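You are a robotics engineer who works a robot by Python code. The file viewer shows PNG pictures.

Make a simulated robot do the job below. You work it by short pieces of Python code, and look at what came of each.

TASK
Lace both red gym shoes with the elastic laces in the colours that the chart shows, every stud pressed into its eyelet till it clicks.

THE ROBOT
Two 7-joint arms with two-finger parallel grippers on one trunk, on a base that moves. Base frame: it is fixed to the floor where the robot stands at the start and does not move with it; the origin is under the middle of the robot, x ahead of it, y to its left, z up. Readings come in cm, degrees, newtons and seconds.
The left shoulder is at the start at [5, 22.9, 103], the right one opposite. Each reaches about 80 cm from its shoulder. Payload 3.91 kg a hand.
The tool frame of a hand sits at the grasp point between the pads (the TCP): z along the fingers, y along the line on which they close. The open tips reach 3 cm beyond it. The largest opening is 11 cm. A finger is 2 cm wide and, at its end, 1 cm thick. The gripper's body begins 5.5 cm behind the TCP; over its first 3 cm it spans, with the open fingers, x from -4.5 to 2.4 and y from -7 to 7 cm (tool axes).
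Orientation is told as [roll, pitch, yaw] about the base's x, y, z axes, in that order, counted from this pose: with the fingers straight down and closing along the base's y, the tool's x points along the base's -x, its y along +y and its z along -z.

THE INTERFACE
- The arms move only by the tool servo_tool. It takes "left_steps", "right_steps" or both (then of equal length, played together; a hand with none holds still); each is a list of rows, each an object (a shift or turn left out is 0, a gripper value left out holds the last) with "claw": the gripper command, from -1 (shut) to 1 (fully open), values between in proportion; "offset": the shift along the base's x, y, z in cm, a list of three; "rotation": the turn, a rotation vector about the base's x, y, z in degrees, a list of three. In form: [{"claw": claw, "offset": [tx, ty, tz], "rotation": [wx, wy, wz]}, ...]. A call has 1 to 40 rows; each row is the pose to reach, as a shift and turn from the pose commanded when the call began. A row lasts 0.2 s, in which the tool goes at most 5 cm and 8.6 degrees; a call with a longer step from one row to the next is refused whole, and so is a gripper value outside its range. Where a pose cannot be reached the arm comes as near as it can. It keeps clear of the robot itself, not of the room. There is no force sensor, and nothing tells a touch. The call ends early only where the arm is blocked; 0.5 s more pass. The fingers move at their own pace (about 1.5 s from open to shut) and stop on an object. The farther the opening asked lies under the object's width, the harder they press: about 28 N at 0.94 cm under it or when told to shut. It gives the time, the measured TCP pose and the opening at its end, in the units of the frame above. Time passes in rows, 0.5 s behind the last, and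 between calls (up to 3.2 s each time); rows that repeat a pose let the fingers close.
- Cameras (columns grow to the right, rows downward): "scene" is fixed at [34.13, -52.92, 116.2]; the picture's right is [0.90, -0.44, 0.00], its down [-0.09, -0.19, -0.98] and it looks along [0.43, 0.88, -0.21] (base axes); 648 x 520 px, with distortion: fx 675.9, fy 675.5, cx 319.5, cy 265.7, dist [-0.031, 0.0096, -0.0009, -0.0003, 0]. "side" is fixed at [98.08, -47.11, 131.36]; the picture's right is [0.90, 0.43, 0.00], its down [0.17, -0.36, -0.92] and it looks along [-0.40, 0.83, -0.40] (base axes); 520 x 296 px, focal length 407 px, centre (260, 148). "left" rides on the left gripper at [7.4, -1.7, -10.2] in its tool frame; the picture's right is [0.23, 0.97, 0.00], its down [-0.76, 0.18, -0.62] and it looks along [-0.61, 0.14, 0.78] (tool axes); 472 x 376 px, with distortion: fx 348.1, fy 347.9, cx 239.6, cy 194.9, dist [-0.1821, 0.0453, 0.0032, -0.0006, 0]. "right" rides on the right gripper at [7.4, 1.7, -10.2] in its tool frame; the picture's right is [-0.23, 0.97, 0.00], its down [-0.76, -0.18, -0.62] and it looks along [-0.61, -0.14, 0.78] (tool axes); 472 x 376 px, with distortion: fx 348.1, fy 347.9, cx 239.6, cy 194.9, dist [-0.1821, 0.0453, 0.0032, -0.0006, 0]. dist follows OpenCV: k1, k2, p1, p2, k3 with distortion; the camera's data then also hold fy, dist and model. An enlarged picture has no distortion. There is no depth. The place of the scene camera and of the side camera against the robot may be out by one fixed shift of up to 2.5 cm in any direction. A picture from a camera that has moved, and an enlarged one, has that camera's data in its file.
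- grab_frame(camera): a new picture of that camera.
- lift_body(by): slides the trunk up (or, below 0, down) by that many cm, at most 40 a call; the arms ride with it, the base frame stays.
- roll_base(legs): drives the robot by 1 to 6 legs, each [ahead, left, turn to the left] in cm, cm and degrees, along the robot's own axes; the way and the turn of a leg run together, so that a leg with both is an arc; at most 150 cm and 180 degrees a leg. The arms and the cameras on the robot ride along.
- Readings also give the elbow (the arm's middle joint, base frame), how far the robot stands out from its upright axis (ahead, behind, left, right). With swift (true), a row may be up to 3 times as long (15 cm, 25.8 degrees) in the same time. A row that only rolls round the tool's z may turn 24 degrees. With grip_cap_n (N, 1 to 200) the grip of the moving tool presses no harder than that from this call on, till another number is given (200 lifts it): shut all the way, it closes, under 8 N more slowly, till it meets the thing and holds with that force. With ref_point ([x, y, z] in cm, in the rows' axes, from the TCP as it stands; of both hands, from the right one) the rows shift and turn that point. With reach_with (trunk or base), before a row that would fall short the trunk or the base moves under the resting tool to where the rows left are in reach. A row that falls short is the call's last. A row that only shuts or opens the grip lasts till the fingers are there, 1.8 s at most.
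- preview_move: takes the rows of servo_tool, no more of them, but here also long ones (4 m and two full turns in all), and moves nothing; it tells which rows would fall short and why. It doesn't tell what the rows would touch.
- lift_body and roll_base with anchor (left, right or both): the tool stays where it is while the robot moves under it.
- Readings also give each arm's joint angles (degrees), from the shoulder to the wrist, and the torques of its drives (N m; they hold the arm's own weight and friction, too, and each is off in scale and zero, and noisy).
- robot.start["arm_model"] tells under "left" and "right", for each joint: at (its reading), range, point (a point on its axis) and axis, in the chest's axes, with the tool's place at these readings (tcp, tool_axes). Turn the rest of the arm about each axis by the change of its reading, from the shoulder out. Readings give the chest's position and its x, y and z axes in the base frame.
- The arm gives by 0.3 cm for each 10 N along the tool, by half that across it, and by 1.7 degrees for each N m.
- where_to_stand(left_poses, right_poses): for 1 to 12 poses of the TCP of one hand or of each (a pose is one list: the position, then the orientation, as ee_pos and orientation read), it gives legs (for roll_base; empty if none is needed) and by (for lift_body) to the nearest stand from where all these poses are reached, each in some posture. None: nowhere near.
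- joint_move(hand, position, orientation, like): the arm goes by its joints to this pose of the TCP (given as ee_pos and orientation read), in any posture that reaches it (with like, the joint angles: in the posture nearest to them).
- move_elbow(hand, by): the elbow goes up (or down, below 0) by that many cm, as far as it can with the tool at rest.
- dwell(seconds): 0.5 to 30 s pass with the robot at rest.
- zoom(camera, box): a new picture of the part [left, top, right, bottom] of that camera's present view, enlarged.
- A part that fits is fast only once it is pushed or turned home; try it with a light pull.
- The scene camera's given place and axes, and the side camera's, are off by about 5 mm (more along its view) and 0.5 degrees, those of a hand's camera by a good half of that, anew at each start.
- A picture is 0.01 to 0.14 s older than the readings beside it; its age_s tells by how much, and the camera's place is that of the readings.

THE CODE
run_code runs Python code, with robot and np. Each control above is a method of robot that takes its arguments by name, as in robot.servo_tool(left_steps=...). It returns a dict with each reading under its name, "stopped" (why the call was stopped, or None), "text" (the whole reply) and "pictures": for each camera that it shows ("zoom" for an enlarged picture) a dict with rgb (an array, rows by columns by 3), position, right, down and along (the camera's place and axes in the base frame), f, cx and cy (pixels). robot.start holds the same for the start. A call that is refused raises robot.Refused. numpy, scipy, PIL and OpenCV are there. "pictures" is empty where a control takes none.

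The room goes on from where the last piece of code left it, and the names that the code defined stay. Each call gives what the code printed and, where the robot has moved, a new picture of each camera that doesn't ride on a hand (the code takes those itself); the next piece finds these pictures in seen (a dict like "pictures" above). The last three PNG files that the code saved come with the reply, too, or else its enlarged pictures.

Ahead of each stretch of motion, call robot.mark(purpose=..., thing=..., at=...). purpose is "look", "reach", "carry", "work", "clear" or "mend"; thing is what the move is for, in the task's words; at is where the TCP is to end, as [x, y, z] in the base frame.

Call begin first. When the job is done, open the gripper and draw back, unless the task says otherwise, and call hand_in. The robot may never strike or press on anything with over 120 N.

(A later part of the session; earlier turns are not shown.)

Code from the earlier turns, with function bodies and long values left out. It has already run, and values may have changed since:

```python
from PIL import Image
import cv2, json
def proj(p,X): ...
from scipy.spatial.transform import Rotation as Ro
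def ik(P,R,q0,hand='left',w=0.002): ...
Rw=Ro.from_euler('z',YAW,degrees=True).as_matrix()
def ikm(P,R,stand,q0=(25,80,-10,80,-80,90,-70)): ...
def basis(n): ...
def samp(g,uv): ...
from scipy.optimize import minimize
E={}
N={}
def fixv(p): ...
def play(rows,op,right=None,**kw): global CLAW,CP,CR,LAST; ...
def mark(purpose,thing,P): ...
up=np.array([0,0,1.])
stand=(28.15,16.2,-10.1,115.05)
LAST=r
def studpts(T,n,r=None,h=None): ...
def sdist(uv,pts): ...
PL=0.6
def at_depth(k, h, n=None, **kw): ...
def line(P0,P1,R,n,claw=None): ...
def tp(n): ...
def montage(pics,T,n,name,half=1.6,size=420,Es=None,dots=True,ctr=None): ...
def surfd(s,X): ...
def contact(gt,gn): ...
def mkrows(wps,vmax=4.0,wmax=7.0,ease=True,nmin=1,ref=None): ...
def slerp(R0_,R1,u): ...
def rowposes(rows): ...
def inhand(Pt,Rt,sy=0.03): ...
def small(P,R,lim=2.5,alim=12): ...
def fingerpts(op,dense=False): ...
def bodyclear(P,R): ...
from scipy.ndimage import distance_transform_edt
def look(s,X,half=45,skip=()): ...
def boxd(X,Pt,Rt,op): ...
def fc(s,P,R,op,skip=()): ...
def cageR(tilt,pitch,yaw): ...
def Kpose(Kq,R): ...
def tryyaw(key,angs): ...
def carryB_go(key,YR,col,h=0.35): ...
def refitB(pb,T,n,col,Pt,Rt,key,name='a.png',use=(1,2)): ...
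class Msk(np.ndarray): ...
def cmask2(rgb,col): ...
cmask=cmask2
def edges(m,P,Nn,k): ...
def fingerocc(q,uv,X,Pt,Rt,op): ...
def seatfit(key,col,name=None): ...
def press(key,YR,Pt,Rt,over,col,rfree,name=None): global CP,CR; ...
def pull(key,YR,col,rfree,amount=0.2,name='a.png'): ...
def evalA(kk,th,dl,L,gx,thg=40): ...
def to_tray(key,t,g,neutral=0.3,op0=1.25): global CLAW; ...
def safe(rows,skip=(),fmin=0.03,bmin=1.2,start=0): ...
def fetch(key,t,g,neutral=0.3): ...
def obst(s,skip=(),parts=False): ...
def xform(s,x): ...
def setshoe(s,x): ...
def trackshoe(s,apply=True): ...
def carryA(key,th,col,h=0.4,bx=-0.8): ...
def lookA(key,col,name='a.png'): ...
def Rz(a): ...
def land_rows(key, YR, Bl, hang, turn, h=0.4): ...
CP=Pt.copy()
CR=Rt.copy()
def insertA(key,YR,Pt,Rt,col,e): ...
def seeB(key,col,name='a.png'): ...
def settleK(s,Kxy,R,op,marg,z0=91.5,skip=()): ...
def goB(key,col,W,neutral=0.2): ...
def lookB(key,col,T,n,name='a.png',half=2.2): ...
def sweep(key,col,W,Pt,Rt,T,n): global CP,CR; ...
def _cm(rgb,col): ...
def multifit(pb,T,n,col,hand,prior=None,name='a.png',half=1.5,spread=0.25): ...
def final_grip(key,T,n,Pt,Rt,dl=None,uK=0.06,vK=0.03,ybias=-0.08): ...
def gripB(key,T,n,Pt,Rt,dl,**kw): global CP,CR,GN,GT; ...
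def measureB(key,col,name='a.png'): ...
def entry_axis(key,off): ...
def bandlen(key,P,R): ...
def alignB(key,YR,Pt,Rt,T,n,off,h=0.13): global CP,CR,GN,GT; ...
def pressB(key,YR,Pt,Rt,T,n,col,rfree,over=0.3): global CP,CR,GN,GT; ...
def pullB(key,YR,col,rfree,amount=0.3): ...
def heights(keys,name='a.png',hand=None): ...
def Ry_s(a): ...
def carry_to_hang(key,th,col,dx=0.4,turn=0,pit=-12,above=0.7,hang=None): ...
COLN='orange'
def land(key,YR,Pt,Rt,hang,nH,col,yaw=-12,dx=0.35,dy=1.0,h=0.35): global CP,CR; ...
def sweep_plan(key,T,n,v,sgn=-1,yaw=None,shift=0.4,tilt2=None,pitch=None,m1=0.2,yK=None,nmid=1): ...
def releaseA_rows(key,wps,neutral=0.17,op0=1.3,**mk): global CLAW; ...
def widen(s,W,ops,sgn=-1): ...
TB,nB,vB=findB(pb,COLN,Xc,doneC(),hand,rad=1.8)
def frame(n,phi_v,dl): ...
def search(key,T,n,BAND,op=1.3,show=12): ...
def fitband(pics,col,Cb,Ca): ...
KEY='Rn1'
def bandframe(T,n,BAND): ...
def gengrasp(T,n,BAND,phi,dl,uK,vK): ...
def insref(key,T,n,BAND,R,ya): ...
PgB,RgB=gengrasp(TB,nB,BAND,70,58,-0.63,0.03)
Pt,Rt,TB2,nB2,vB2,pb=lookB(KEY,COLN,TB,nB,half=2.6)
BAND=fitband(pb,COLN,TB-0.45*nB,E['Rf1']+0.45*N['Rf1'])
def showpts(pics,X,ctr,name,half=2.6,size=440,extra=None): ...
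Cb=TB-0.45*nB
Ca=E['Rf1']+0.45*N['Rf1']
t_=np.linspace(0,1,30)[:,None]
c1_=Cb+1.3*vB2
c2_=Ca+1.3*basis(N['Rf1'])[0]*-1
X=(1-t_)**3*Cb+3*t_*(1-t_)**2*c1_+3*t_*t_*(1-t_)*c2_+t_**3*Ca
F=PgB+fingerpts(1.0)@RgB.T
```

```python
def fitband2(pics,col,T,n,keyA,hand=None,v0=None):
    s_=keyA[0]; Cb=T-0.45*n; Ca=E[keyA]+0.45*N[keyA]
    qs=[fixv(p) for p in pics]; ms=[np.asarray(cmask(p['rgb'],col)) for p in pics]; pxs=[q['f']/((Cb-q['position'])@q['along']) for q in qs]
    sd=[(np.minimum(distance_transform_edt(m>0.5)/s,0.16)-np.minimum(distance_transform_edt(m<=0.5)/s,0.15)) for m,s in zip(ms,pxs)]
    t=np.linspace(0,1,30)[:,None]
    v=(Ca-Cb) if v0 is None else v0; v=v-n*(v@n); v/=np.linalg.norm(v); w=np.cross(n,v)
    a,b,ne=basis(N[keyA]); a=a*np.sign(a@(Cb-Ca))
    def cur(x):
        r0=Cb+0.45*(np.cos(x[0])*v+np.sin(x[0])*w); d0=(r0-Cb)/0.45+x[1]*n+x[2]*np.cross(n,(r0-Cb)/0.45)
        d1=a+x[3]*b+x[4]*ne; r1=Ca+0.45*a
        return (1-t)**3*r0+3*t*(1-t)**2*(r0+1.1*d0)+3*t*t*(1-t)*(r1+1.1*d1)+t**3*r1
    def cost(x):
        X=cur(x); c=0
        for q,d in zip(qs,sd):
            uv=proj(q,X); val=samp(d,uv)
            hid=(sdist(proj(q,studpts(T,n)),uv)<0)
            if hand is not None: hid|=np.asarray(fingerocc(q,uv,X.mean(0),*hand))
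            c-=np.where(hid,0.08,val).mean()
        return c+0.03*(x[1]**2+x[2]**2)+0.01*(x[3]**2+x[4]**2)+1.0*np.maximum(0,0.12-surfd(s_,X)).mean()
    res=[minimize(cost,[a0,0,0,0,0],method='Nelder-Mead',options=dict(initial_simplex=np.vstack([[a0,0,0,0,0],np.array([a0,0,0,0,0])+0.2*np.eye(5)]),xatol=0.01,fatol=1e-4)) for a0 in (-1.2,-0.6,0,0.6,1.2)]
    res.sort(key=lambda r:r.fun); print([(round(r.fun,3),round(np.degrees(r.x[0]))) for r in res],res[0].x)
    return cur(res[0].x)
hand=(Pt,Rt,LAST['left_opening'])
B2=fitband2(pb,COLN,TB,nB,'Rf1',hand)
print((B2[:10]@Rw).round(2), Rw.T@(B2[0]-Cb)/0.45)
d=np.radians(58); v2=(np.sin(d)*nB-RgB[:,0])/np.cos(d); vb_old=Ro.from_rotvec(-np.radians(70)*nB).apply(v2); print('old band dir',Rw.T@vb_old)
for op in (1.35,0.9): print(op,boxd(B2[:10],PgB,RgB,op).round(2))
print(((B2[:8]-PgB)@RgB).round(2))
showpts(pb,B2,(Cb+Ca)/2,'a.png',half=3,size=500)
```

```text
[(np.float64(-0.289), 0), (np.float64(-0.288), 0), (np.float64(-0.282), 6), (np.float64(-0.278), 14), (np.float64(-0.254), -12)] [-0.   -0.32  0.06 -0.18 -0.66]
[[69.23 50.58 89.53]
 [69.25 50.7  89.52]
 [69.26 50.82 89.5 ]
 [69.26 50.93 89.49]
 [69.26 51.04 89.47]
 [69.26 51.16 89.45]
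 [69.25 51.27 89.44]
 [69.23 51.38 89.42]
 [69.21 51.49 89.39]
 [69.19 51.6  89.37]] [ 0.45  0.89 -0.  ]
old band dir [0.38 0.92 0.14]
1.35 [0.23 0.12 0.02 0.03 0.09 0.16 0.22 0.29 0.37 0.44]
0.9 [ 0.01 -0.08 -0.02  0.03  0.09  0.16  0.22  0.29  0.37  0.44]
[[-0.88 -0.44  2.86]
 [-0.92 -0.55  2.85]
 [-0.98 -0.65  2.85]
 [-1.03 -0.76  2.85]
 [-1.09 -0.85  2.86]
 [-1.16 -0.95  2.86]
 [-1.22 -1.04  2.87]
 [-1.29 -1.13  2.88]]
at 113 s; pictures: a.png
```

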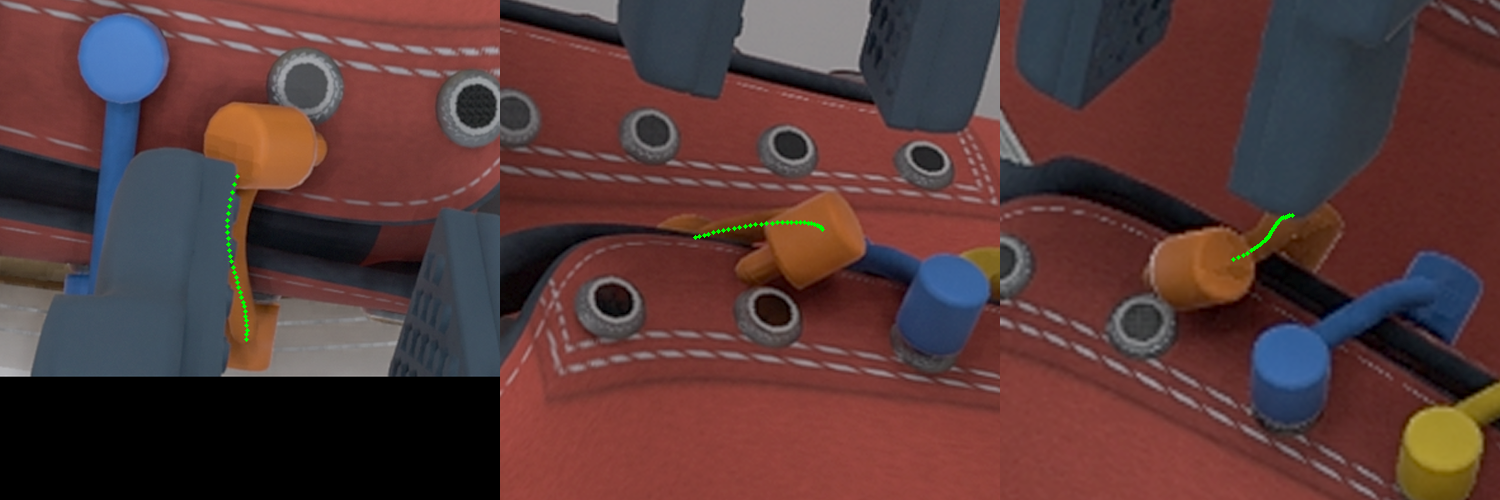

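```python
BAND=B2.copy()
res=search(KEY,TB,nB,BAND,op=1.3,show=22)
```

```text
{'sc': 1.61, 'phi': -60.0, 'dl': -10.0, 'uK': -0.6, 'vK': 0.3, 'L': 0.6, 'dep': 0.26, 'c1': 0.41, 'pen': 0.16, 'ya': 15.0, 'c2': 0.22} lean [-25.9  48.1] xdir [-0.7 -0.2  0.7] ins [-48.4   7.2]
{'sc': 1.53, 'phi': -70.0, 'dl': -10.0, 'uK': -0.45, 'vK': 0.3, 'L': 0.46, 'dep': 0.24, 'c1': 0.56, 'pen': 0.15, 'ya': 0.0, 'c2': 0.3} lean [-24.2  47.8] xdir [-0.7 -0.1  0.7] ins [-45.2   3.1]
{'sc': 1.51, 'phi': -80.0, 'dl': -10.0, 'uK': -0.45, 'vK': 0.3, 'L': 0.46, 'dep': 0.24, 'c1': 0.51, 'pen': 0.17, 'ya': 0.0, 'c2': 0.27} lean [-22.5  47.9] xdir [-0.6  0.1  0.8] ins [-43.6   2.2]
{'sc': 1.5, 'phi': 100.0, 'dl': 60.0, 'uK': -0.6, 'vK': 0.0, 'L': 0.54, 'dep': 0.28, 'c1': 0.35, 'pen': 0.16, 'ya': -30.0, 'c2': 0.5} lean [-9.6 -2.7] xdir [ 0.9 -0.4 -0. ] ins [-15.4 -48.8]
{'sc': 1.48, 'phi': -90.0, 'dl': -10.0, 'uK': -0.45, 'vK': 0.3, 'L': 0.46, 'dep': 0.24, 'c1': 0.41, 'pen': 0.18, 'ya': 0.0, 'c2': 0.27} lean [-20.8  48.2] xdir [-0.6  0.3  0.8] ins [-41.9   1.7]
{'sc': 1.48, 'phi': 70.0, 'dl': 60.0, 'uK': -0.45, 'vK': 0.0, 'L': 0.38, 'dep': 0.2, 'c1': 0.15, 'pen': 0.09, 'ya': 0.0, 'c2': 0.64} lean [13.1  9.9] xdir [ 0.8 -0.6 -0. ] ins [-15.4 -48.8]
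{'sc': 1.46, 'phi': 100.0, 'dl': 50.0, 'uK': -0.75, 'vK': 0.15, 'L': 0.52, 'dep': 0.34, 'c1': 0.14, 'pen': 0.16, 'ya': -30.0, 'c2': 0.36} lean [-13.1   6.9] xdir [ 0.9 -0.3 -0.2] ins [-21.3 -40.3]
{'sc': 1.45, 'phi': -100.0, 'dl': -10.0, 'uK': -0.45, 'vK': 0.3, 'L': 0.46, 'dep': 0.24, 'c1': 0.28, 'pen': 0.2, 'ya': 0.0, 'c2': 0.37} lean [-19.2  48.9] xdir [-0.5  0.4  0.8] ins [-40.1   1.6]
{'sc': 1.45, 'phi': 90.0, 'dl': 50.0, 'uK': -0.75, 'vK': 0.15, 'L': 0.52, 'dep': 0.34, 'c1': 0.27, 'pen': 0.22, 'ya': -15.0, 'c2': 0.36} lean [-6.   9.9] xdir [ 0.9 -0.4 -0.2] ins [-24.5 -42.6]
{'sc': 1.44, 'phi': 80.0, 'dl': 60.0, 'uK': -0.6, 'vK': 0.0, 'L': 0.52, 'dep': 0.27, 'c1': 0.21, 'pen': 0.22, 'ya': -15.0, 'c2': 0.5} lean [6. 5.] xdir [ 0.9 -0.5 -0. ] ins [-12. -46.]
{'sc': 1.44, 'phi': 110.0, 'dl': 60.0, 'uK': -0.6, 'vK': 0.0, 'L': 0.52, 'dep': 0.27, 'c1': 0.22, 'pen': 0.1, 'ya': -30.0, 'c2': 0.5} lean [-17.7  -5.6] xdir [ 1.  -0.3  0. ] ins [-22.4 -54.1]
{'sc': 1.43, 'phi': 90.0, 'dl': 40.0, 'uK': -0.75, 'vK': 0.3, 'L': 0.44, 'dep': 0.34, 'c1': 0.14, 'pen': 0.17, 'ya': 0.0, 'c2': 0.37} lean [-10.2  19. ] xdir [ 0.8 -0.4 -0.4] ins [-38.4 -37.6]
{'sc': 1.42, 'phi': 90.0, 'dl': 60.0, 'uK': -0.6, 'vK': 0.0, 'L': 0.54, 'dep': 0.28, 'c1': 0.38, 'pen': 0.22, 'ya': -30.0, 'c2': 0.5} lean [-1.6  0.8] xdir [ 0.9 -0.4 -0. ] ins [ -8.7 -43.1]
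{'sc': 1.42, 'phi': -40.0, 'dl': -20.0, 'uK': -0.45, 'vK': 0.3, 'L': 0.5, 'dep': 0.22, 'c1': 0.45, 'pen': 0.0, 'ya': 0.0, 'c2': 0.13} lean [-34.3  39.6] xdir [-0.8 -0.4  0.4] ins [-57.3  -0.7]
{'sc': 1.41, 'phi': 100.0, 'dl': 70.0, 'uK': -0.75, 'vK': 0.0, 'L': 0.66, 'dep': 0.24, 'c1': 0.46, 'pen': 0.16, 'ya': -30.0, 'c2': 0.36} lean [ -5.8 -12. ] xdir [ 0.9 -0.4  0.2] ins [ -9.1 -56.8]
{'sc': 1.41, 'phi': 90.0, 'dl': 70.0, 'uK': -0.75, 'vK': 0.0, 'L': 0.66, 'dep': 0.24, 'c1': 0.37, 'pen': 0.25, 'ya': -30.0, 'c2': 0.35} lean [ 2.8 -8.1] xdir [ 0.9 -0.4  0.1] ins [ -2.  -50.6]
{'sc': 1.4, 'phi': 70.0, 'dl': 70.0, 'uK': -0.6, 'vK': 0.0, 'L': 0.52, 'dep': 0.19, 'c1': 0.21, 'pen': 0.21, 'ya': -15.0, 'c2': 0.5} lean [19.   1.5] xdir [ 0.8 -0.5  0.2] ins [  1.4 -47.4]
{'sc': 1.36, 'phi': 110.0, 'dl': 70.0, 'uK': -0.75, 'vK': 0.0, 'L': 0.66, 'dep': 0.24, 'c1': 0.4, 'pen': 0.11, 'ya': -30.0, 'c2': 0.35} lean [-14.6 -15.5] xdir [ 0.9 -0.3  0.2] ins [-16.5 -62.7]
{'sc': 1.33, 'phi': 120.0, 'dl': 70.0, 'uK': -0.75, 'vK': 0.0, 'L': 0.66, 'dep': 0.24, 'c1': 0.28, 'pen': 0.03, 'ya': -30.0, 'c2': 0.35} lean [-23.5 -18.6] xdir [ 0.9 -0.3  0.2] ins [-24.1 -68.7]
{'sc': 1.33, 'phi': 120.0, 'dl': 60.0, 'uK': -0.75, 'vK': 0.15, 'L': 0.42, 'dep': 0.22, 'c1': 0.15, 'pen': 0.0, 'ya': -30.0, 'c2': 0.36} lean [-26.1  -8. ] xdir [ 1.  -0.2  0. ] ins [-29.6 -59.4]
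{'sc': 1.3, 'phi': 80.0, 'dl': 70.0, 'uK': -0.6, 'vK': 0.0, 'L': 0.52, 'dep': 0.19, 'c1': 0.36, 'pen': 0.24, 'ya': -30.0, 'c2': 0.5} lean [11.1 -3.7] xdir [ 0.9 -0.5  0.2] ins [  4.8 -44.1]
{'sc': 1.29, 'phi': 110.0, 'dl': 50.0, 'uK': -0.6, 'vK': 0.15, 'L': 0.36, 'dep': 0.24, 'c1': 0.08, 'pen': 0.02, 'ya': -30.0, 'c2': 0.5} lean [-20.4   4.6] xdir [ 1.  -0.2 -0.2] ins [-27.7 -44.8]
at 113 s; pictures: none, as the robot has not moved
```

```python
def pvto(poses):
    rows=[dict(offset=[float(x) for x in P-CP],rotation=[float(x) for x in Ro.from_matrix(R@CR.T).as_rotvec(degrees=True)]) for P,R in poses]
    return robot.preview_move(left_steps=rows)['text']
print([j['range'] for j in robot.start['arm_model']['left']['joints']] if 'joints' in robot.start['arm_model']['left'] else robot.start['arm_model']['left'])
for phi,dl,uK,vK,yas in ((-40,-20,-0.45,0.3,(0,15)),(-50,-25,-0.45,0.25,(0,15)),(-45,-35,-0.4,0.3,(0,15)),(110,58,-0.6,0.0,(-30,-45,-60)),(100,52,-0.55,0.05,(-30,-45)),(70,58,-0.48,0.0,(0,-15,-30))):
    P,R=gengrasp(TB,nB,BAND,phi,dl,uK,vK); gt=R.T@(TB-P); gn=R.T@nB
    print('==',phi,dl,'lean',tp(-R[:,2]),'L',contact(gt,gn),'band',boxd(BAND[:10],P,R,0.9).min().round(2),fc('R',P,R,1.3),fc('R',P,R,0.75),bodyclear(P,R)['R'])
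    print('   ',pvto([(P,R)])[:300])
    for ya in yas:
        YR_=insref(KEY,TB,nB,BAND,R,ya); P2,R2=at_depth(KEY,-PL,roll_ref=YR_,gt=gt,gn=gn)
        print('   ya',ya,tp(-R2[:,2]),fc('R',P2,R2,0.74,(KEY,)),bodyclear(P2,R2)['R'],pvto([(P,R),(P2,R2)])[:200])
```

```text
{'at': [-9.04, 129.96, 40.13, 113.69, -43.03, 94.7, -136.41], 'range': [[-66.0, 170.0], [-23.0, 147.0], [-147.0, 147.0], [2.0, 144.0], [-164.0, 164.0], [-115.0, 115.0], [-172.0, 172.0]], 'point': [[5.0, 16.46, 0.0], [5.0, 22.9, 0.0], [5.94, 30.03, 5.9], [9.79, 45.83, 20.4], [17.58, 40.31, 22.64], [32.31, 26.29, 24.31], [32.31, 26.29, 18.81]], 'axis': [[0.0, -1.0, 0.0], [0.9876, 0.0, -0.1571], [-0.1009, -0.7665, -0.6343], [0.5445, 0.4911, -0.68], [-0.722, 0.6871, -0.0819], [0.6894, 0.7244, 0.0001], [0.0, 0.0, 1.0]], 'slides': [False, False, False, False, False, False, False], 'tcp': [32.31, 26.29, 5.31], 'tool_axes': [[-1.0, -0.0001, 0.0], [-0.0001, 1.0, 0.0], [0.0, 0.0, -1.0]]}
== -40 -20 lean [-34.3  39.6] L 0.5 band 0.17 [0.45, 0.46, 0.46, 0.98] [0.47, 0.46, 0.46, 0.98] 7.3
    every row is in reach
   ya 0 [-57.3  -0.7] [0.13, 0.24, 0.35, 0.81] 4.8 every row is in reach
   ya 15 [-59.5   8.1] [0.07, 0.46, 0.12, 0.62] 4.1 every row is in reach
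== -50 -25 lean [-32.6  32.3] L 0.52 band 0.12 [0.58, 0.5, 0.72, 1.15] [0.58, 0.5, 0.72, 1.15] 7.8
    every row is in reach
   ya 0 [-58.  -12.4] [0.0, -0.05, 0.54, 1.05] 4.7 every row is in reach
   ya 15 [-62.5  -3.4] [-0.05, 0.23, 0.33, 0.77] 3.7 every row is in reach
== -45 -35 lean [-37.5  21.2] L 0.56 band 0.15 [0.55, 0.43, 0.68, 1.04] [0.55, 0.43, 0.68, 1.04] 8.2
    every row is in reach
   ya 0 [-65.1 -28.1] [-0.31, -0.15, 0.41, 0.91] 2.7 every row is in reach
   ya 15 [-72.  -13.7] [-0.36, 0.23, 0.24, 0.68] 1.7 every row is in reach
== 110 58 lean [-18.3  -3.6] L 0.54 band 0.07 [0.64, 0.61, 0.17, 0.75] [0.63, 0.55, 0.11, 0.67] 7.3
    every row is in reach
   ya -30 [-23.5 -52.3] [0.5, 1.28, 1.02, 1.54] 4.2 every row is in reach
   ya -45 [-13.2 -44.4] [0.5, 1.23, 0.97, 1.43] 4.0 every row is in reach
   ya -60 [ -3.8 -35.7] [0.5, 1.14, 0.83, 1.23] 4.2 every row is in reach
== 100 52 lean [-12.4   5. ] L 0.42 band 0.05 [0.64, 0.73, 0.23, 0.54] [0.65, 0.65, 0.12, 0.5] 7.3
    every row is in reach
   ya -30 [-20.1 -42. ] [0.55, 1.36, 0.94, 1.44] 4.9 every row is in reach
   ya -45 [-11.  -34.3] [0.55, 1.29, 0.83, 1.28] 4.8 every row is in reach
== 70 58 lean [11.9 11.6] L 0.42 band 0.06 [0.3, 0.77, 0.08, 0.15] [0.35, 0.77, 0.08, 0.25] 6.9
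    every row is in reach
   ya 0 [-16.6 -47.1] [0.61, 1.35, 1.07, 1.54] 4.2 every row is in reach
   ya -15 [ -6.9 -38.7] [0.61, 1.28, 0.95, 1.37] 4.1 every row is in reach
   ya -30 [  1.8 -29.4] [0.61, 1.15, 0.74, 1.12] 4.4 every row is in reach
at 113 s; pictures: scene, side
```

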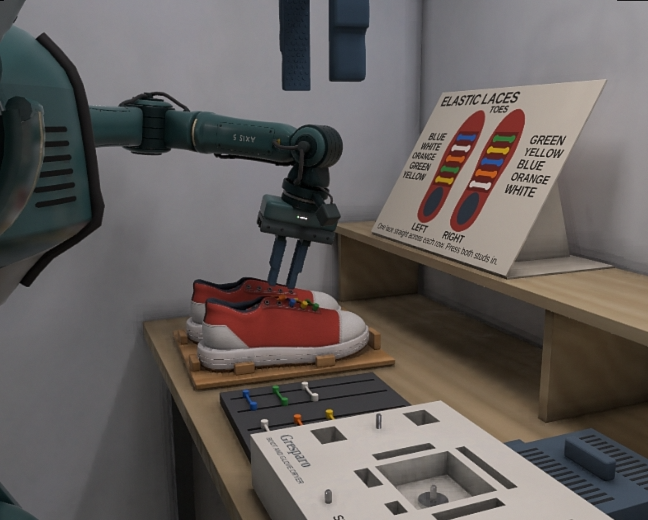

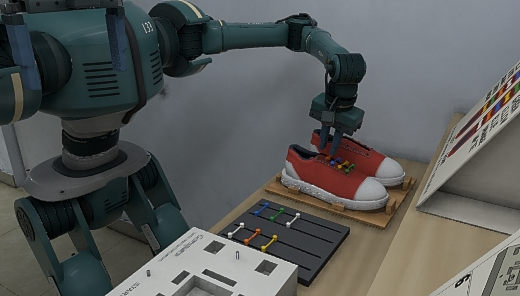

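```python
out=[]
O2=obst('R',(KEY,)); O2=O2[np.linalg.norm(O2-E[KEY],axis=1)<3.5]
for phi in range(-60,-19,5):
    for dl in (-25,-20,-15,-10,-5):
        for uK in (-0.4,-0.45,-0.5,-0.55):
            for vK in (0.25,0.35,0.45,0.6):
                P,R=gengrasp(TB,nB,BAND,phi,dl,uK,vK); gt=R.T@(TB-P); gn=R.T@nB; L=contact(gt,gn)
                bd=boxd(BAND[:10],P,R,0.9).min()
                if L<0.4 or bd<0.13: continue
                c1=min(surfd('R',P+fingerpts(1.3)@R.T).min(),surfd('R',P+fingerpts(0.75)@R.T).min())
                u=np.linspace(0.05,0.8,8); X=gt-u[:,None]*gn; dep=np.minimum(1-np.abs(X[:,0]),3-X[:,2]).max()
                YR_=insref(KEY,TB,nB,BAND,R,0); P2,R2=at_depth(KEY,-PL,roll_ref=YR_,gt=gt,gn=gn)
                c2=min(surfd('R',P2+fingerpts(0.75)@R2.T).min(),boxd(O2,P2,R2,1.1).min())
                out.append((min(L,0.55)+2*min(bd,0.2)+2*min(c1,0.2)+2*min(c2,0.22)+min(dep,0.33),phi,dl,uK,vK,L,bd,c1,c2,dep))
out.sort(reverse=True)
for o in out[:12]: print(np.round(o,2))
q0=LAST['left_joint angles']; print(q0,LAST['left_elbow'])
for o in out[:1]+[(0,-40,-20,-0.45,0.3)]:
    P,R=gengrasp(TB,nB,BAND,*o[1:5]); gt=R.T@(TB-P); gn=R.T@nB
    YR_=insref(KEY,TB,nB,BAND,R,0); P2,R2=at_depth(KEY,-PL,roll_ref=YR_,gt=gt,gn=gn)
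    print(o[1:5],tp(-R[:,2]),ikm(P,R,stand,q0),ikm(P2,R2,stand,q0),Ro.from_matrix(R@CR.T).as_rotvec(degrees=True),Ro.from_matrix(R2@R.T).as_rotvec(degrees=True),bodyclear(P,R))
    qq,er=ik(Rz(-stand[2]).dot(P-[stand[0],stand[1],stand[3]]),Rz(-stand[2])@R,np.array(q0,float)); print(qq,er)
```

```text
[  2.   -40.   -10.    -0.55   0.25   0.54   0.21   0.41   0.25   0.22]
[  1.98 -40.    -5.    -0.55   0.25   0.52   0.2    0.41   0.23   0.22]
[  1.95 -40.   -15.    -0.5    0.25   0.52   0.2    0.45   0.24   0.19]
[  1.95 -40.    -5.    -0.5    0.25   0.48   0.2    0.45   0.24   0.23]
[  1.95 -40.   -10.    -0.5    0.25   0.5    0.2    0.45   0.25   0.21]
[  1.93 -45.   -10.    -0.55   0.25   0.54   0.17   0.47   0.28   0.22]
[  1.93 -40.   -15.    -0.55   0.25   0.56   0.21   0.41   0.19   0.2 ]
[  1.91 -45.    -5.    -0.55   0.25   0.52   0.16   0.47   0.36   0.22]
[  1.89 -40.   -10.    -0.45   0.25   0.44   0.2    0.48   0.26   0.21]
[  1.89 -40.   -15.    -0.45   0.25   0.46   0.2    0.48   0.28   0.19]
[  1.88 -40.    -5.    -0.45   0.25   0.42   0.2    0.48   0.25   0.22]
[  1.87 -45.    -5.    -0.5    0.25   0.48   0.16   0.51   0.36   0.23]
[90.3, 57.9, -96.2, 101.8, -89.2, 100.2, -48.3] [59.39, 59.29, 115.5]
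(-40, -10, -0.55, 0.25) [-29.1  49.6] (array([  99.,   24., -135.,   68.,  -64.,  112., -125.]), 0.0, array([ 67.,  44., 118.])) (array([ 104.,   30., -132.,  103.,  -94.,  102.,  -51.]), 0.0, array([ 66.,  47., 120.])) [ -3.8   53.18 -53.35] [ 20.72 -60.55   9.34] {'R': 6.6, 'L': 6.7, 'Rbox': 5.4, 'Lbox': 5.8, 'wall': 34.1, 'shelf': 3.7, 'dryer': 99.0}
[  96.23   26.67 -128.8    68.42  -68.6   115.   -123.12] 0.002329505309074327
(-40, -20, -0.45, 0.3) [-34.3  39.6] (array([ 102.,   28., -133.,   79.,  -72.,  107., -120.]), 0.0, array([ 67.,  46., 120.])) (array([ 103.,   25., -135.,  105.,  -99.,  105.,  -46.]), 0.0, array([ 67.,  44., 120.])) [  2.42  46.85 -59.44] [ 20.72 -60.55   9.34] {'R': 7.3, 'L': 7.3, 'Rbox': 6.5, 'Lbox': 6.5, 'wall': 34.9, 'shelf': 6.9, 'dryer': 99.0}
[  94.74   32.27 -119.38   79.35  -80.58  115.   -117.6 ] 0.0014238808775648077
at 113 s; pictures: none, as the robot has not moved
```

```python
out=[]
Oe,Os,Ob=obst('R',(),True); O1=np.vstack([Oe,Os,Ob]); O1=O1[np.linalg.norm(O1-TB,axis=1)<3.5]
F13=fingerpts(1.3);F07=fingerpts(0.75)
for phi in range(60,116,5):
    for dl in (35,40,45,50,55,60,65):
        for uK in (-0.42,-0.47,-0.52,-0.57,-0.62,-0.68):
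            for vK in (-0.08,0,0.08,0.16,0.25):
                P,R=gengrasp(TB,nB,BAND,phi,dl,uK,vK); gt=R.T@(TB-P); gn=R.T@nB; L=contact(gt,gn)
                bd=boxd(BAND[:10],P,R,0.9).min(); bd2=boxd(BAND[:10],P,R,1.3).min()
                if L<0.36 or bd<0.03: continue
                c1=min(surfd('R',P+F13@R.T).min(),boxd(O1,P,R,1.3).min(),boxd(O1,P,R,0.75).min())
                if c1<0.06: continue
                u=np.linspace(0.05,0.8,8); X=gt-u[:,None]*gn; dep=np.minimum(1-np.abs(X[:,0]),3-X[:,2]).max()
                YR_=insref(KEY,TB,nB,BAND,R,-30); P2,R2=at_depth(KEY,-PL,roll_ref=YR_,gt=gt,gn=gn); t2=tp(-R2[:,2])
                out.append((min(L,0.5)+2*min(bd,0.17)+min(bd2,0.2)+2*min(c1,0.16)+2*min(dep,0.28)-0.02*max(0,-33-t2[1]),phi,dl,uK,vK,L,bd,bd2,c1,dep,*t2))
out.sort(reverse=True)
for o in out[:14]: print(np.round(o,2))
for o in out[:3]:
    P,R=gengrasp(TB,nB,BAND,*o[1:5]); gt=R.T@(TB-P); gn=R.T@nB
    for ya in (-20,-30,-40):
        YR_=insref(KEY,TB,nB,BAND,R,ya); P2,R2=at_depth(KEY,0.13,n=entry_axis(KEY,20),roll_ref=YR_,gt=gt,gn=gn); P3,R3=at_depth(KEY,-PL,roll_ref=YR_,gt=gt,gn=gn)
        print(o[1:5],ya,tp(-R2[:,2]),tp(-R3[:,2]),ikm(P2,R2,stand,q0),ikm(P3,R3,stand,q0)[0])
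```

```text
[  1.5   70.    65.    -0.47  -0.08   0.36   0.08   0.18   0.17   0.25   7.2  -33.8 ]
[  1.47  70.    65.    -0.52  -0.08   0.42   0.04   0.14   0.15   0.27   7.2  -33.8 ]
[  1.44  70.    60.    -0.42   0.     0.36   0.1    0.19   0.16   0.19   3.3  -30.7 ]
[  1.44  70.    60.    -0.47  -0.08   0.36   0.1    0.19   0.07   0.28   3.3  -30.7 ]
[  1.43  75.    60.    -0.47  -0.08   0.36   0.08   0.16   0.11   0.28   0.5  -34.  ]
[  1.38  65.    65.    -0.47  -0.08   0.36   0.1    0.2    0.06   0.25  10.   -30.2 ]
[  1.38  70.    60.    -0.47   0.     0.4    0.06   0.16   0.14   0.21   3.3  -30.7 ]
[  1.37  75.    65.    -0.47  -0.08   0.36   0.06   0.15   0.23   0.25   4.3  -37.3 ]
[  1.36  80.    60.    -0.47  -0.08   0.36   0.06   0.14   0.14   0.28  -2.4  -37.1 ]
[  1.33  65.    65.    -0.47   0.     0.4    0.07   0.18   0.13   0.18  10.   -30.2 ]
[  1.33  75.    60.    -0.47   0.     0.4    0.04   0.14   0.18   0.21   0.5  -34.  ]
[  1.32  65.    60.    -0.47   0.     0.4    0.08   0.19   0.07   0.21   6.   -27.2 ]
[  1.31  70.    65.    -0.47   0.     0.4    0.05   0.15   0.22   0.18   7.2  -33.8 ]
[  1.3   75.    60.    -0.52  -0.08   0.4    0.03   0.13   0.08   0.3    0.5  -34.  ]
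(70, 65, -0.47, -0.08) -20 [ 15.6 -45.8] [  1.2 -40.6] (array([  70.,   96.,  -94.,  135., -141.,   31.,   29.]), 0.0, array([ 42.,  69., 115.])) [  29.   85.  -49.  138. -146.   60.   23.]
(70, 65, -0.47, -0.08) -30 [ 23.  -40.3] [  7.2 -33.8] (array([  44.,   97.,  -66.,  129., -110.,   24.,   -2.]), 0.0, array([ 42.,  68., 117.])) [  34.   87.  -50.  134. -128.   54.    7.]
(70, 65, -0.47, -0.08) -40 [ 29.6 -33.7] [ 12.6 -26.4] (array([ 39.,  95., -60., 123., -79.,  29., -35.]), 0.0, array([ 43.,  68., 117.])) [  43.   86.  -55.  128. -110.   55.  -11.]
(70, 65, -0.52, -0.08) -20 [ 15.6 -45.8] [  1.2 -40.6] (array([  70.,   96.,  -95.,  135., -141.,   31.,   29.]), 0.0, array([ 42.,  69., 115.])) [  27.   85.  -48.  138. -146.   60.   23.]
(70, 65, -0.52, -0.08) -30 [ 23.  -40.3] [  7.2 -33.8] (array([  44.,   97.,  -67.,  129., -110.,   24.,   -2.]), 0.0, array([ 42.,  68., 117.])) [  33.   87.  -49.  134. -128.   54.    7.]
(70, 65, -0.52, -0.08) -40 [ 29.6 -33.7] [ 12.6 -26.4] (array([ 39.,  95., -60., 123., -79.,  29., -35.]), 0.0, array([ 43.,  68., 117.])) [  43.   86.  -55.  128. -110.   54.  -11.]
(70, 60, -0.42, 0) -20 [ 12.9 -41.4] [ -2.4 -37.1] (array([  54.,   94.,  -76.,  135., -134.,   38.,   27.]), 0.0, array([ 43.,  68., 115.])) [  53.   82.  -71.  138. -142.   67.   24.]
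(70, 60, -0.42, 0) -30 [ 19.9 -36.1] [  3.3 -30.7] (array([  41.,   95.,  -60.,  129., -110.,   33.,    0.]), 0.0, array([ 43.,  68., 116.])) [  54.   83.  -67.  133. -127.   63.    8.]
(70, 60, -0.42, 0) -40 [ 26.  -29.8] [  8.5 -23.6] (array([ 38.,  93., -55., 123., -87.,  37., -26.]), 0.0, array([ 43.,  68., 116.])) [  58.   83.  -68.  128. -112.   62.   -8.]
at 113 s; pictures: none, as the robot has not moved
```

```python
GB=(70,60,-0.5,-0.03)
PgB,RgB=gengrasp(TB,nB,BAND,*GB)
CP=Pt.copy(); CR=Rt.copy()
Pa=PgB-1.0*RgB[:,2]
rows,op=mkrows([(Pa,RgB,1.4)],vmax=1.0,wmax=7.5)
OB=np.vstack([studpts(TB,nB),BAND+[0,0,0.18]])
print([round(float(boxd(OB,P,R,(r_['claw']+1)*5.5).min()),2) for (P,R),r_ in zip(rowposes(rows),rows)])
safe(rows)
mark('reach','orange lace: its second stud',PgB)
r=play(rows,op)
Pt,Rt,TB2,nB2,vB2,pb=lookB(KEY,COLN,TB,nB,half=2.0)
print(TB2-TB,nB2-nB)
```

```text
[1.17, 1.14, 1.1, 1.05, 0.99, 0.91, 0.8, 0.69, 0.61]
9 rows; least clearance finger-shoe, finger-studs, body-shoe, room [ 1.27  0.99  7.6  10.1 ] every row is in reach
t 114.9 rows 9 stop None | read-cmd [-0.09 -0.09 -0.12] [-0.09 -0.11  0.36] open 1.42 q [86.8, 66.7, -93.3, 96.7, -75.7, 85.1, -4.3] elbow [55.83, 63.06, 114.64]
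shoe R [-0.14  0.05  0.   -0.15 -0.04 -0.49] n [5, 5] maxres 2.8
loc Rf1 Rn2 Rf2 Rn3 Rf3 Rn4 Rf4 ex [ 0.03  0.08 -0.15] sd [0.03 0.03 0.05] maxres 1.6 true-cmd [0.14 0.05 0.1 ] [ 0.06 -0.18  0.36]
B [69.03 50.21 89.52] yaw 63 elev 28 band [-0.31 -0.92 -0.25] inl 107 in tool [-0.68  0.09  3.86] [ 0.87  0.   -0.49]
[ 0.    0.02 -0.01] [ 0.   -0.   -0.01]
at 115 s; pictures: scene, side, a.png
```

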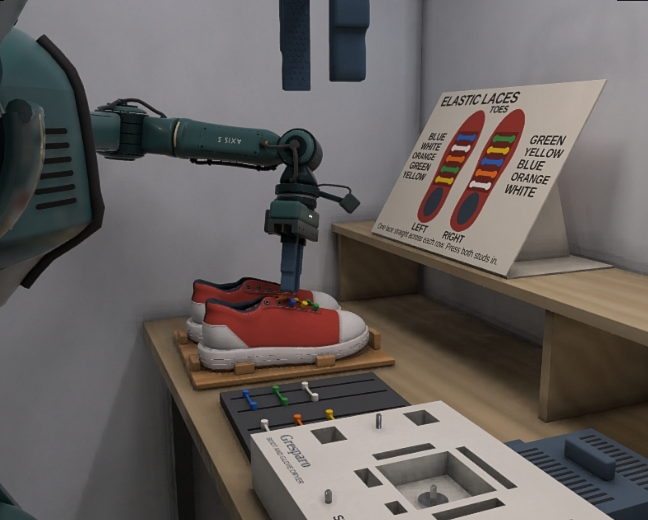

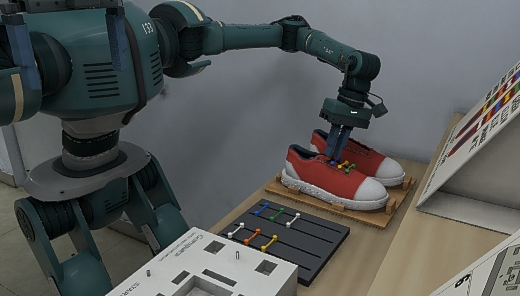

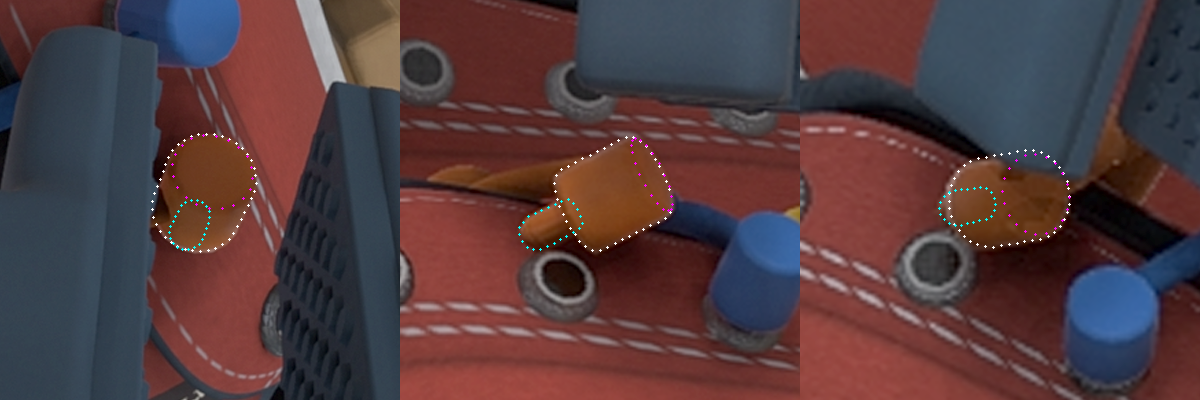

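```python
TB,nB=(TB+TB2)/2,(nB+nB2)/np.linalg.norm(nB+nB2)
PgB,RgB=gengrasp(TB,nB,BAND,*GB)
CP=Pt.copy(); CR=Rt.copy(); small(PgB,RgB,1.5,3)
r=play(line(CP,CP+0.6*(PgB-CP),RgB,1)+line(CP,PgB,RgB,1),1.4)
Pt,Rt,TB2,nB2,vB2,pb=lookB(KEY,COLN,TB,nB,half=1.6)
print(TB2-TB,nB2-nB,'planned',RgB.T@(TB-PgB),RgB.T@nB,contact(Rt.T@(TB2-Pt),Rt.T@nB2))
```

```text
t 115.6 rows 2 stop None | read-cmd [-0.12  0.11 -0.07] [ 0.03  0.27 -0.29] open 1.43 q [85.7, 66.5, -93.7, 96.9, -76.2, 84.3, -4.5] elbow [56.16, 62.54, 114.59]
shoe R [-0.14  0.05  0.   -0.15 -0.05 -0.51] n [5, 4] maxres 2.8
loc Rf1 Rn2 Rf2 Rn3 Rf3 Rn4 Rf4 ex [ 0.14 -0.03 -0.32] sd [0.03 0.03 0.05] maxres 1.7 true-cmd [-0.01  0.09  0.03] [ 0.08  0.11 -0.22]
B [69.04 50.21 89.5 ] yaw 60 elev 30 band [-0.42 -0.9  -0.15] inl 71 in tool [-0.51  0.05  2.78] [ 0.85  0.05 -0.52]
[-0.    0.   -0.01] [-0.04 -0.03  0.03] planned [-0.58  0.    2.72] [ 0.87  0.   -0.5 ] 0.36
at 116 s; pictures: scene, side, a.png
```

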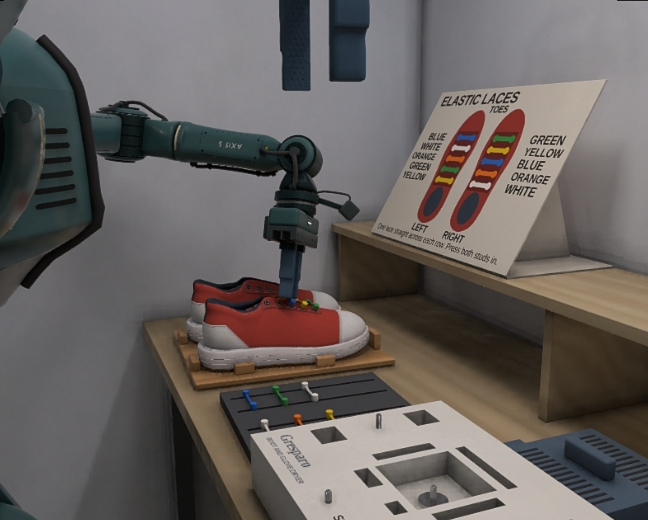

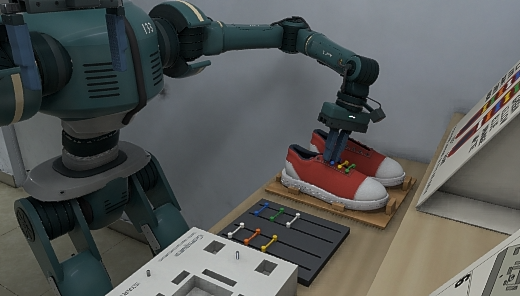

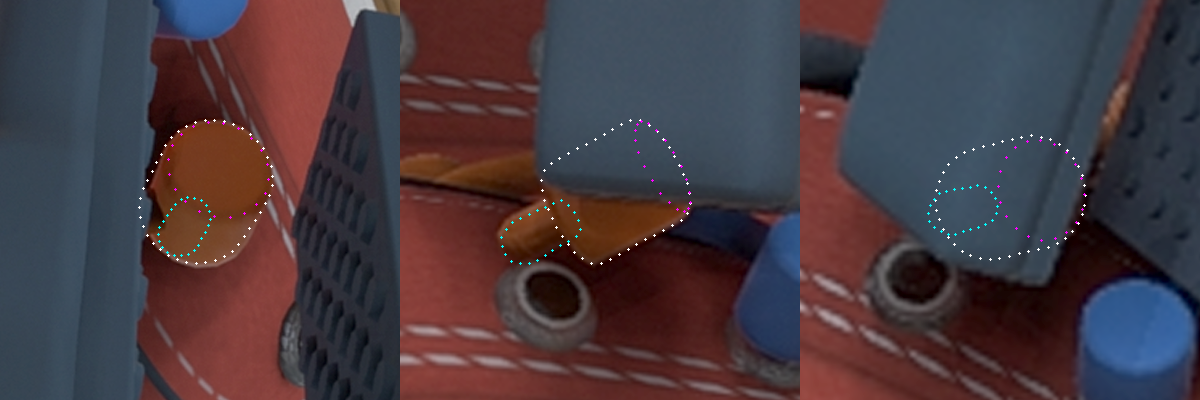

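```python
CP=Pt.copy(); CR=Rt.copy()
P=CP+CR@np.array([0.06,0.04,0.07])
rows=line(CP,P,CR,1,claw=1.4); rows+=[dict(rows[-1],claw=-1.0)]
r=play(rows,0.0)
GT=CR.T@(TB-CP); GT[1]=0; GN=CR.T@nB; GN[1]=0; GN/=np.linalg.norm(GN); print(GT,GN)
V,Pt,Rt,pb,hand=look('R',TB-0.45*nB,45)
TB3,nB3=multifit(pb,Pt+Rt@GT,Rt@GN,COLN,hand,prior=inhand(Pt,Rt,0.06),spread=0.15)
```

```text
t 116.2 rows 2 stop None | read-cmd [-0.06 -0.11 -0.06] [0.02 0.09 0.02] open 0.73 q [85.7, 66.3, -93.7, 96.9, -76.3, 84.2, -4.3] elbow [55.69, 62.53, 114.5]
[-0.56  0.    2.7 ] [ 0.86  0.   -0.5 ]
loc Rf1 Rf2 Rn3 Rf3 Rn4 Rf4 ex [ 0.08  0.06 -0.19] sd [0.03 0.03 0.05] maxres 1.0 true-cmd [ 0.05 -0.03  0.02] [ 0.07 -0.03  0.01]
B [69.05 50.21 89.48] yaw 63 elev 26 inl [39, 38, 38, 38, 38] in tool [-0.59 -0.03  2.78] [ 0.88 -0.02 -0.47]
at 119 s; pictures: scene, side, a.png
```

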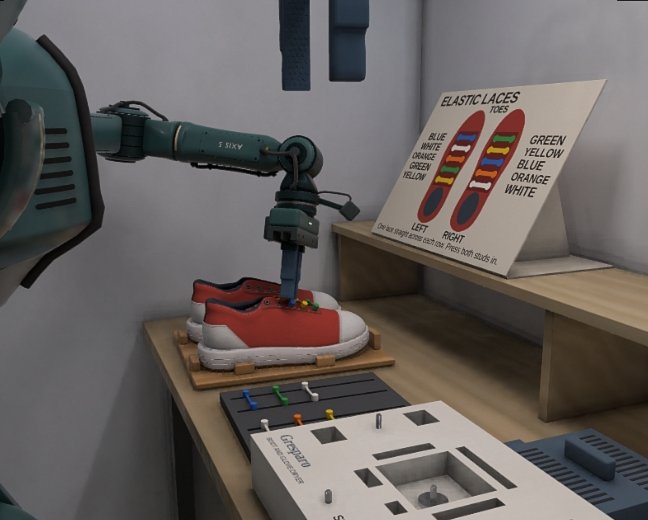

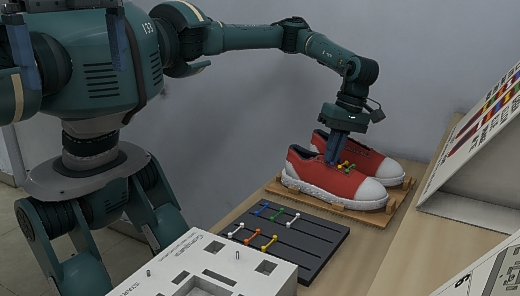

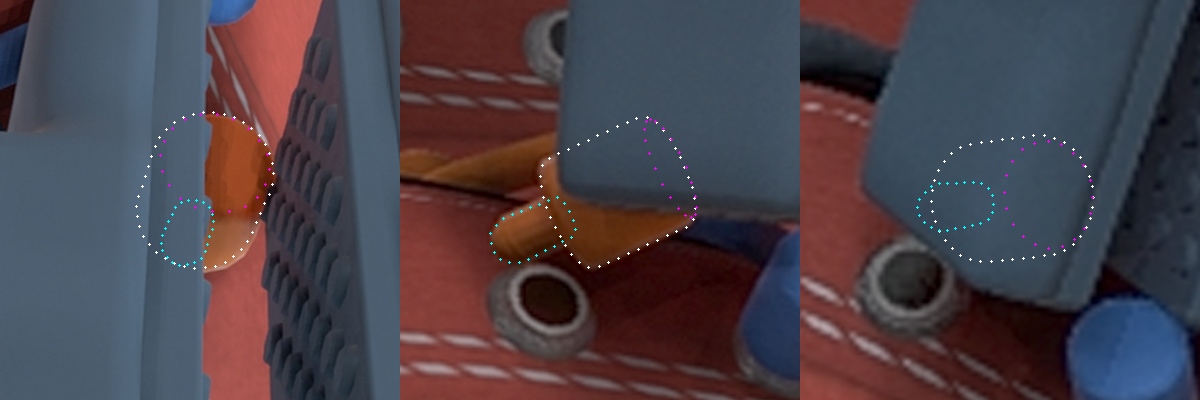

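```python
GT=np.array([-0.585,0,2.76]); GN=np.array([0.875,0,-0.484]); GN/=np.linalg.norm(GN)
CP=Pt.copy(); CR=Rt.copy()
YR=insref(KEY,TB,nB,BAND,RgB,-30)
for off in (15,20,25,30):
    for h in (0.13,0.25):
        P,R=at_depth(KEY,h,n=entry_axis(KEY,off),roll_ref=YR); print(off,h,round(bandlen(KEY,P,R),2),tp(-R[:,2]),fc('R',P,R,0.74,(KEY,)),ikm(P,R,stand,LAST['left_joint angles'])[0],'head/surf',surfd('R',studpts(P+R@GT,R@GN)).min().round(2))
def carryB2(key,YR,off,h,lift=0.45,mid=0.55):
    Ph,Rh=at_depth(key,h,n=entry_axis(key,off),roll_ref=YR); ref=GT-1.5*GN; X0=CP+CR@ref; X1=Ph+Rh@ref
    Ra=slerp(CR,Rh,0.1); Xa=X0+lift*(0.5*up+0.5*N[key])
    Rm=slerp(CR,Rh,0.6); Xm=X0+0.7*(X1-X0); Xm[2]+=mid-surfd(key[0],Xm)[0]
    return [(Xa-Ra@ref,Ra,None),(Xm-Rm@ref,Rm,None),(Ph,Rh,None)],ref
def chkB(key,rows):
    s=key[0]
    o=np.array([[min(fc(s,P,R,0.76)),surfd(s,P+R@(GT-1.5*GN))[0],np.linalg.norm(obst(s)-(P+R@(GT-1.4*GN)),axis=1).min()-0.18,surfd(s,studpts(P+R@GT,R@GN)).min(),bandlen(key,P,R)] for P,R in rowposes(rows)])
    print('finger, pin-surf, pin-obst, head-surf, band'); print(o.round(2)); return o
wps,ref=carryB2(KEY,YR,22,0.22); rows,op=mkrows(wps,vmax=0.6,ref=ref); o=chkB(KEY,rows); print(robot.preview_move(left_steps=rows)['text'])
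```

```text
15 0.13 5.02 [ 16.3 -35.4] [1.21, 1.7, 1.26, 1.49] [  39.   93.  -57.  131. -116.   39.    5.] head/surf 0.8
15 0.25 5.12 [ 16.3 -35.4] [1.32, 1.81, 1.29, 1.56] [  39.   93.  -57.  131. -116.   39.    5.] head/surf 0.92
20 0.13 4.96 [ 20.5 -37. ] [1.16, 1.67, 1.29, 1.48] [  41.   95.  -62.  129. -110.   31.   -0.] head/surf 0.76
20 0.25 5.06 [ 20.5 -37. ] [1.26, 1.79, 1.32, 1.53] [  45.   95.  -64.  129. -110.   32.   -0.] head/surf 0.87
25 0.13 4.88 [ 24.8 -38.8] [1.11, 1.63, 1.32, 1.45] [  41.   97.  -63.  127. -100.   24.   -9.] head/surf 0.71
25 0.25 4.99 [ 24.8 -38.8] [1.22, 1.74, 1.34, 1.51] [  41.   97.  -64.  127. -100.   24.   -9.] head/surf 0.82
30 0.13 4.81 [ 29.2 -40.8] [1.06, 1.58, 1.35, 1.41] [ 43.  98. -68. 125. -83.  19. -25.] head/surf 0.66
30 0.25 4.91 [ 29.2 -40.8] [1.16, 1.69, 1.36, 1.48] [ 45.  98. -69. 125. -83.  20. -25.] head/surf 0.77
finger, pin-surf, pin-obst, head-surf, band
[[0.42 0.21 0.24 0.43 4.35]
 [0.66 0.37 0.33 0.62 4.5 ]
 [0.82 0.41 0.31 0.72 4.62]
 [0.99 0.45 0.27 0.82 4.75]
 [1.13 0.47 0.24 0.89 4.85]
 [1.23 0.48 0.22 0.93 4.93]
 [1.26 0.47 0.21 0.92 4.97]
 [1.21 0.44 0.22 0.88 4.99]
 [1.16 0.41 0.24 0.83 5.  ]]
every row is in reach
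at 122 s; pictures: scene, side
```

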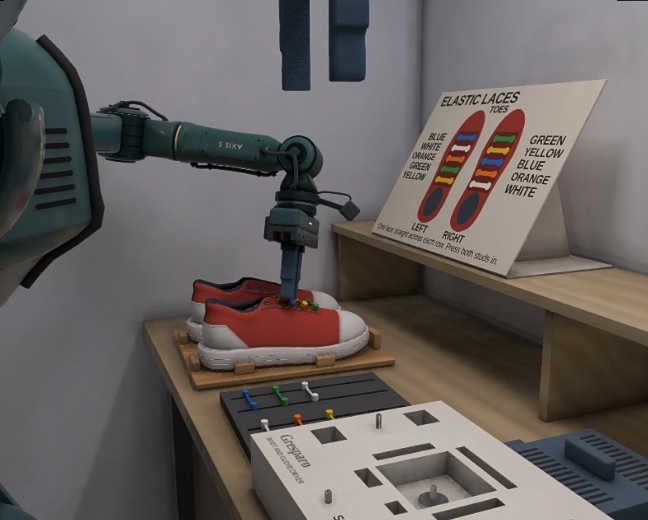

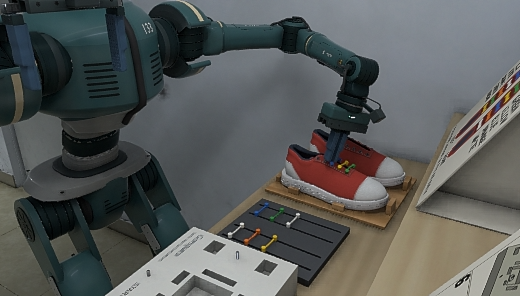

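```python
def carryB2(key,YR,off,h,lift=0.45,mid=0.5,inb=0.15):
    a,b,n=basis(N[key]); sg=1 if key[1]=='n' else -1
    Ph,Rh=at_depth(key,h,n=entry_axis(key,off),roll_ref=YR); Ph=Ph+sg*inb*a; ref=GT-1.5*GN; X0=CP+CR@ref; X1=Ph+Rh@ref
    Ra=slerp(CR,Rh,0.1); Xa=X0+lift*(0.5*up+0.5*N[key])
    Rm=slerp(CR,Rh,0.6); Xm=X0+0.7*(X1-X0); Xm[2]+=mid-surfd(key[0],Xm)[0]
    return [(Xa-Ra@ref,Ra,None),(Xm-Rm@ref,Rm,None),(Ph,Rh,None)],ref
wps,ref=carryB2(KEY,YR,22,0.24,mid=0.55); rows,op=mkrows(wps,vmax=0.6,ref=ref); o=chkB(KEY,rows)
mark('carry','orange lace: its second stud',wps[-1][0])
rfree=play(rows,op)
Pt,Rt,T_,n_,pb,e=measureB(KEY,COLN)
```

```text
finger, pin-surf, pin-obst, head-surf, band
[[0.41 0.21 0.24 0.43 4.35]
 [0.66 0.37 0.33 0.62 4.5 ]
 [0.83 0.41 0.32 0.72 4.61]
 [1.02 0.45 0.3  0.82 4.72]
 [1.19 0.48 0.27 0.91 4.81]
 [1.29 0.49 0.25 0.95 4.88]
 [1.31 0.48 0.22 0.95 4.92]
 [1.28 0.46 0.2  0.9  4.94]
 [1.23 0.43 0.19 0.86 4.95]]
t 124.8 rows 9 stop None | read-cmd [-0.25 -0.14 -0.27] [-0.56 -0.02 -0.36] open 0.74 q [75.0, 95.2, -95.9, 128.9, -107.8, 30.0, -4.2] elbow [41.74, 68.75, 115.38]
shoe R [-0.15  0.03  0.01 -0.14 -0.03 -0.48] n [4, 3] maxres 1.5
loc Rf2 Rn3 Rf3 Rn4 Rf4 ex [ 0.16 -0.03 -0.15] sd [0.04 0.03 0.07] maxres 0.7 true-cmd [-0.24 -0.07 -0.13] [-0.44 -0.07 -0.22]
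inl 81 in tool [-0.63  0.01  2.8 ] [ 0.87 -0.01 -0.49] was [-0.58  0.    2.76] [ 0.88  0.   -0.48] tip rel [-0.22 -0.06  0.13] axis [-17.7   8.6] eyelet [-40.   14.7]
at 125 s; pictures: scene, side, a.png
```

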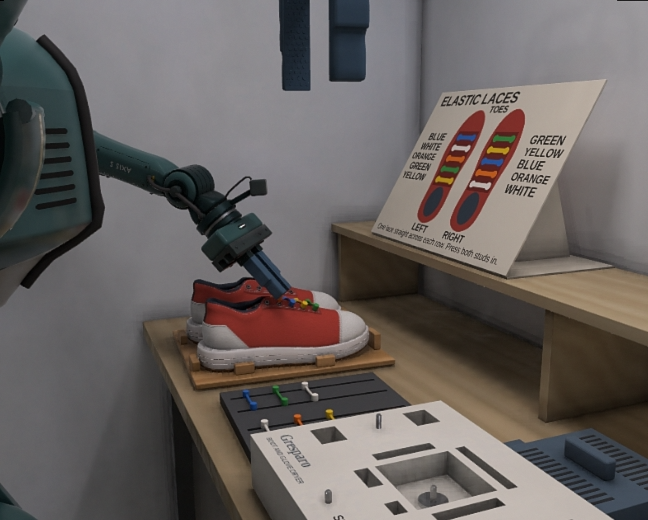

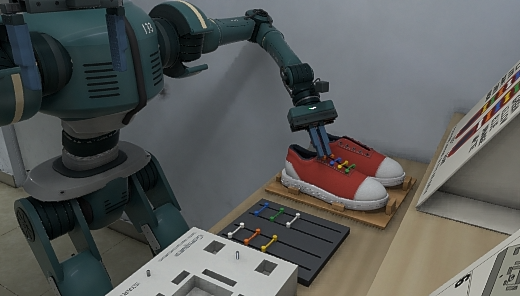

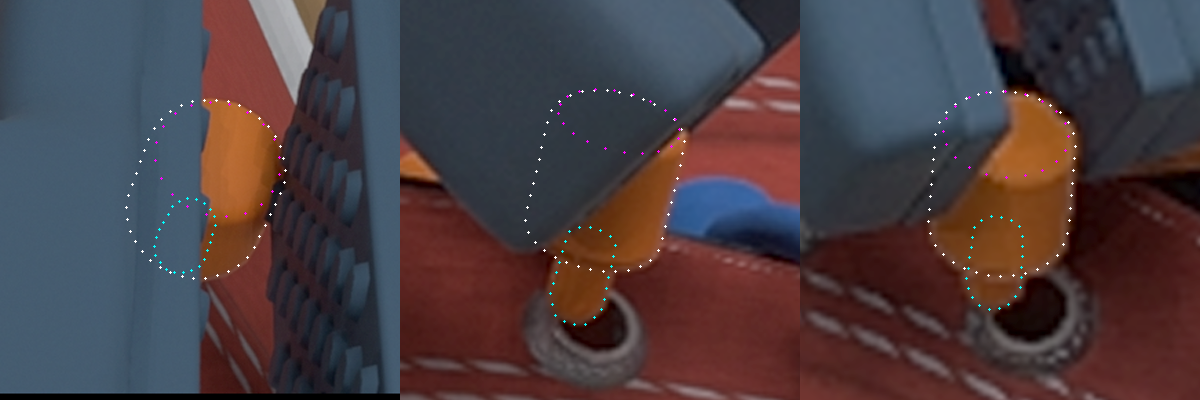

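```python
rfree=alignB(KEY,YR,Pt,Rt,T_,n_,off=22,h=0.11)
Pt,Rt,T_,n_,pb,e=measureB(KEY,COLN)
```

```text
band 4.99 -> 4.91 [1.18, 1.68, 1.35, 1.51] {'R': 3.6, 'L': 10.4, 'Rbox': 2.5, 'Lbox': 9.1, 'wall': 21.4, 'shelf': 22.8, 'dryer': 99.0}
t 125.5 rows 1 stop None | read-cmd [-0.03 -0.04 -0.13] [ 0.22  0.42 -0.25] open 0.74 q [75.2, 94.6, -95.5, 128.8, -108.6, 31.7, -3.4] elbow [42.14, 68.76, 115.41]
shoe R [-0.14  0.01  0.01 -0.13 -0.02 -0.48] n [4, 3] maxres 1.6
loc Rf2 Rn3 Rf3 Rn4 Rf4 ex [ 0.04  0.01 -0.22] sd [0.04 0.03 0.07] maxres 0.9 true-cmd [-0.07  0.02 -0.02] [ 0.15  0.14 -0.17]
inl 78 in tool [-0.65  0.02  2.75] [ 0.82  0.05 -0.57] was [-0.63  0.01  2.8 ] [ 0.87 -0.01 -0.49] tip rel [ 0.03 -0.    0.07] axis [-17.3   2.3] eyelet [-40.   14.7]
at 126 s; pictures: scene, side, a.png
```

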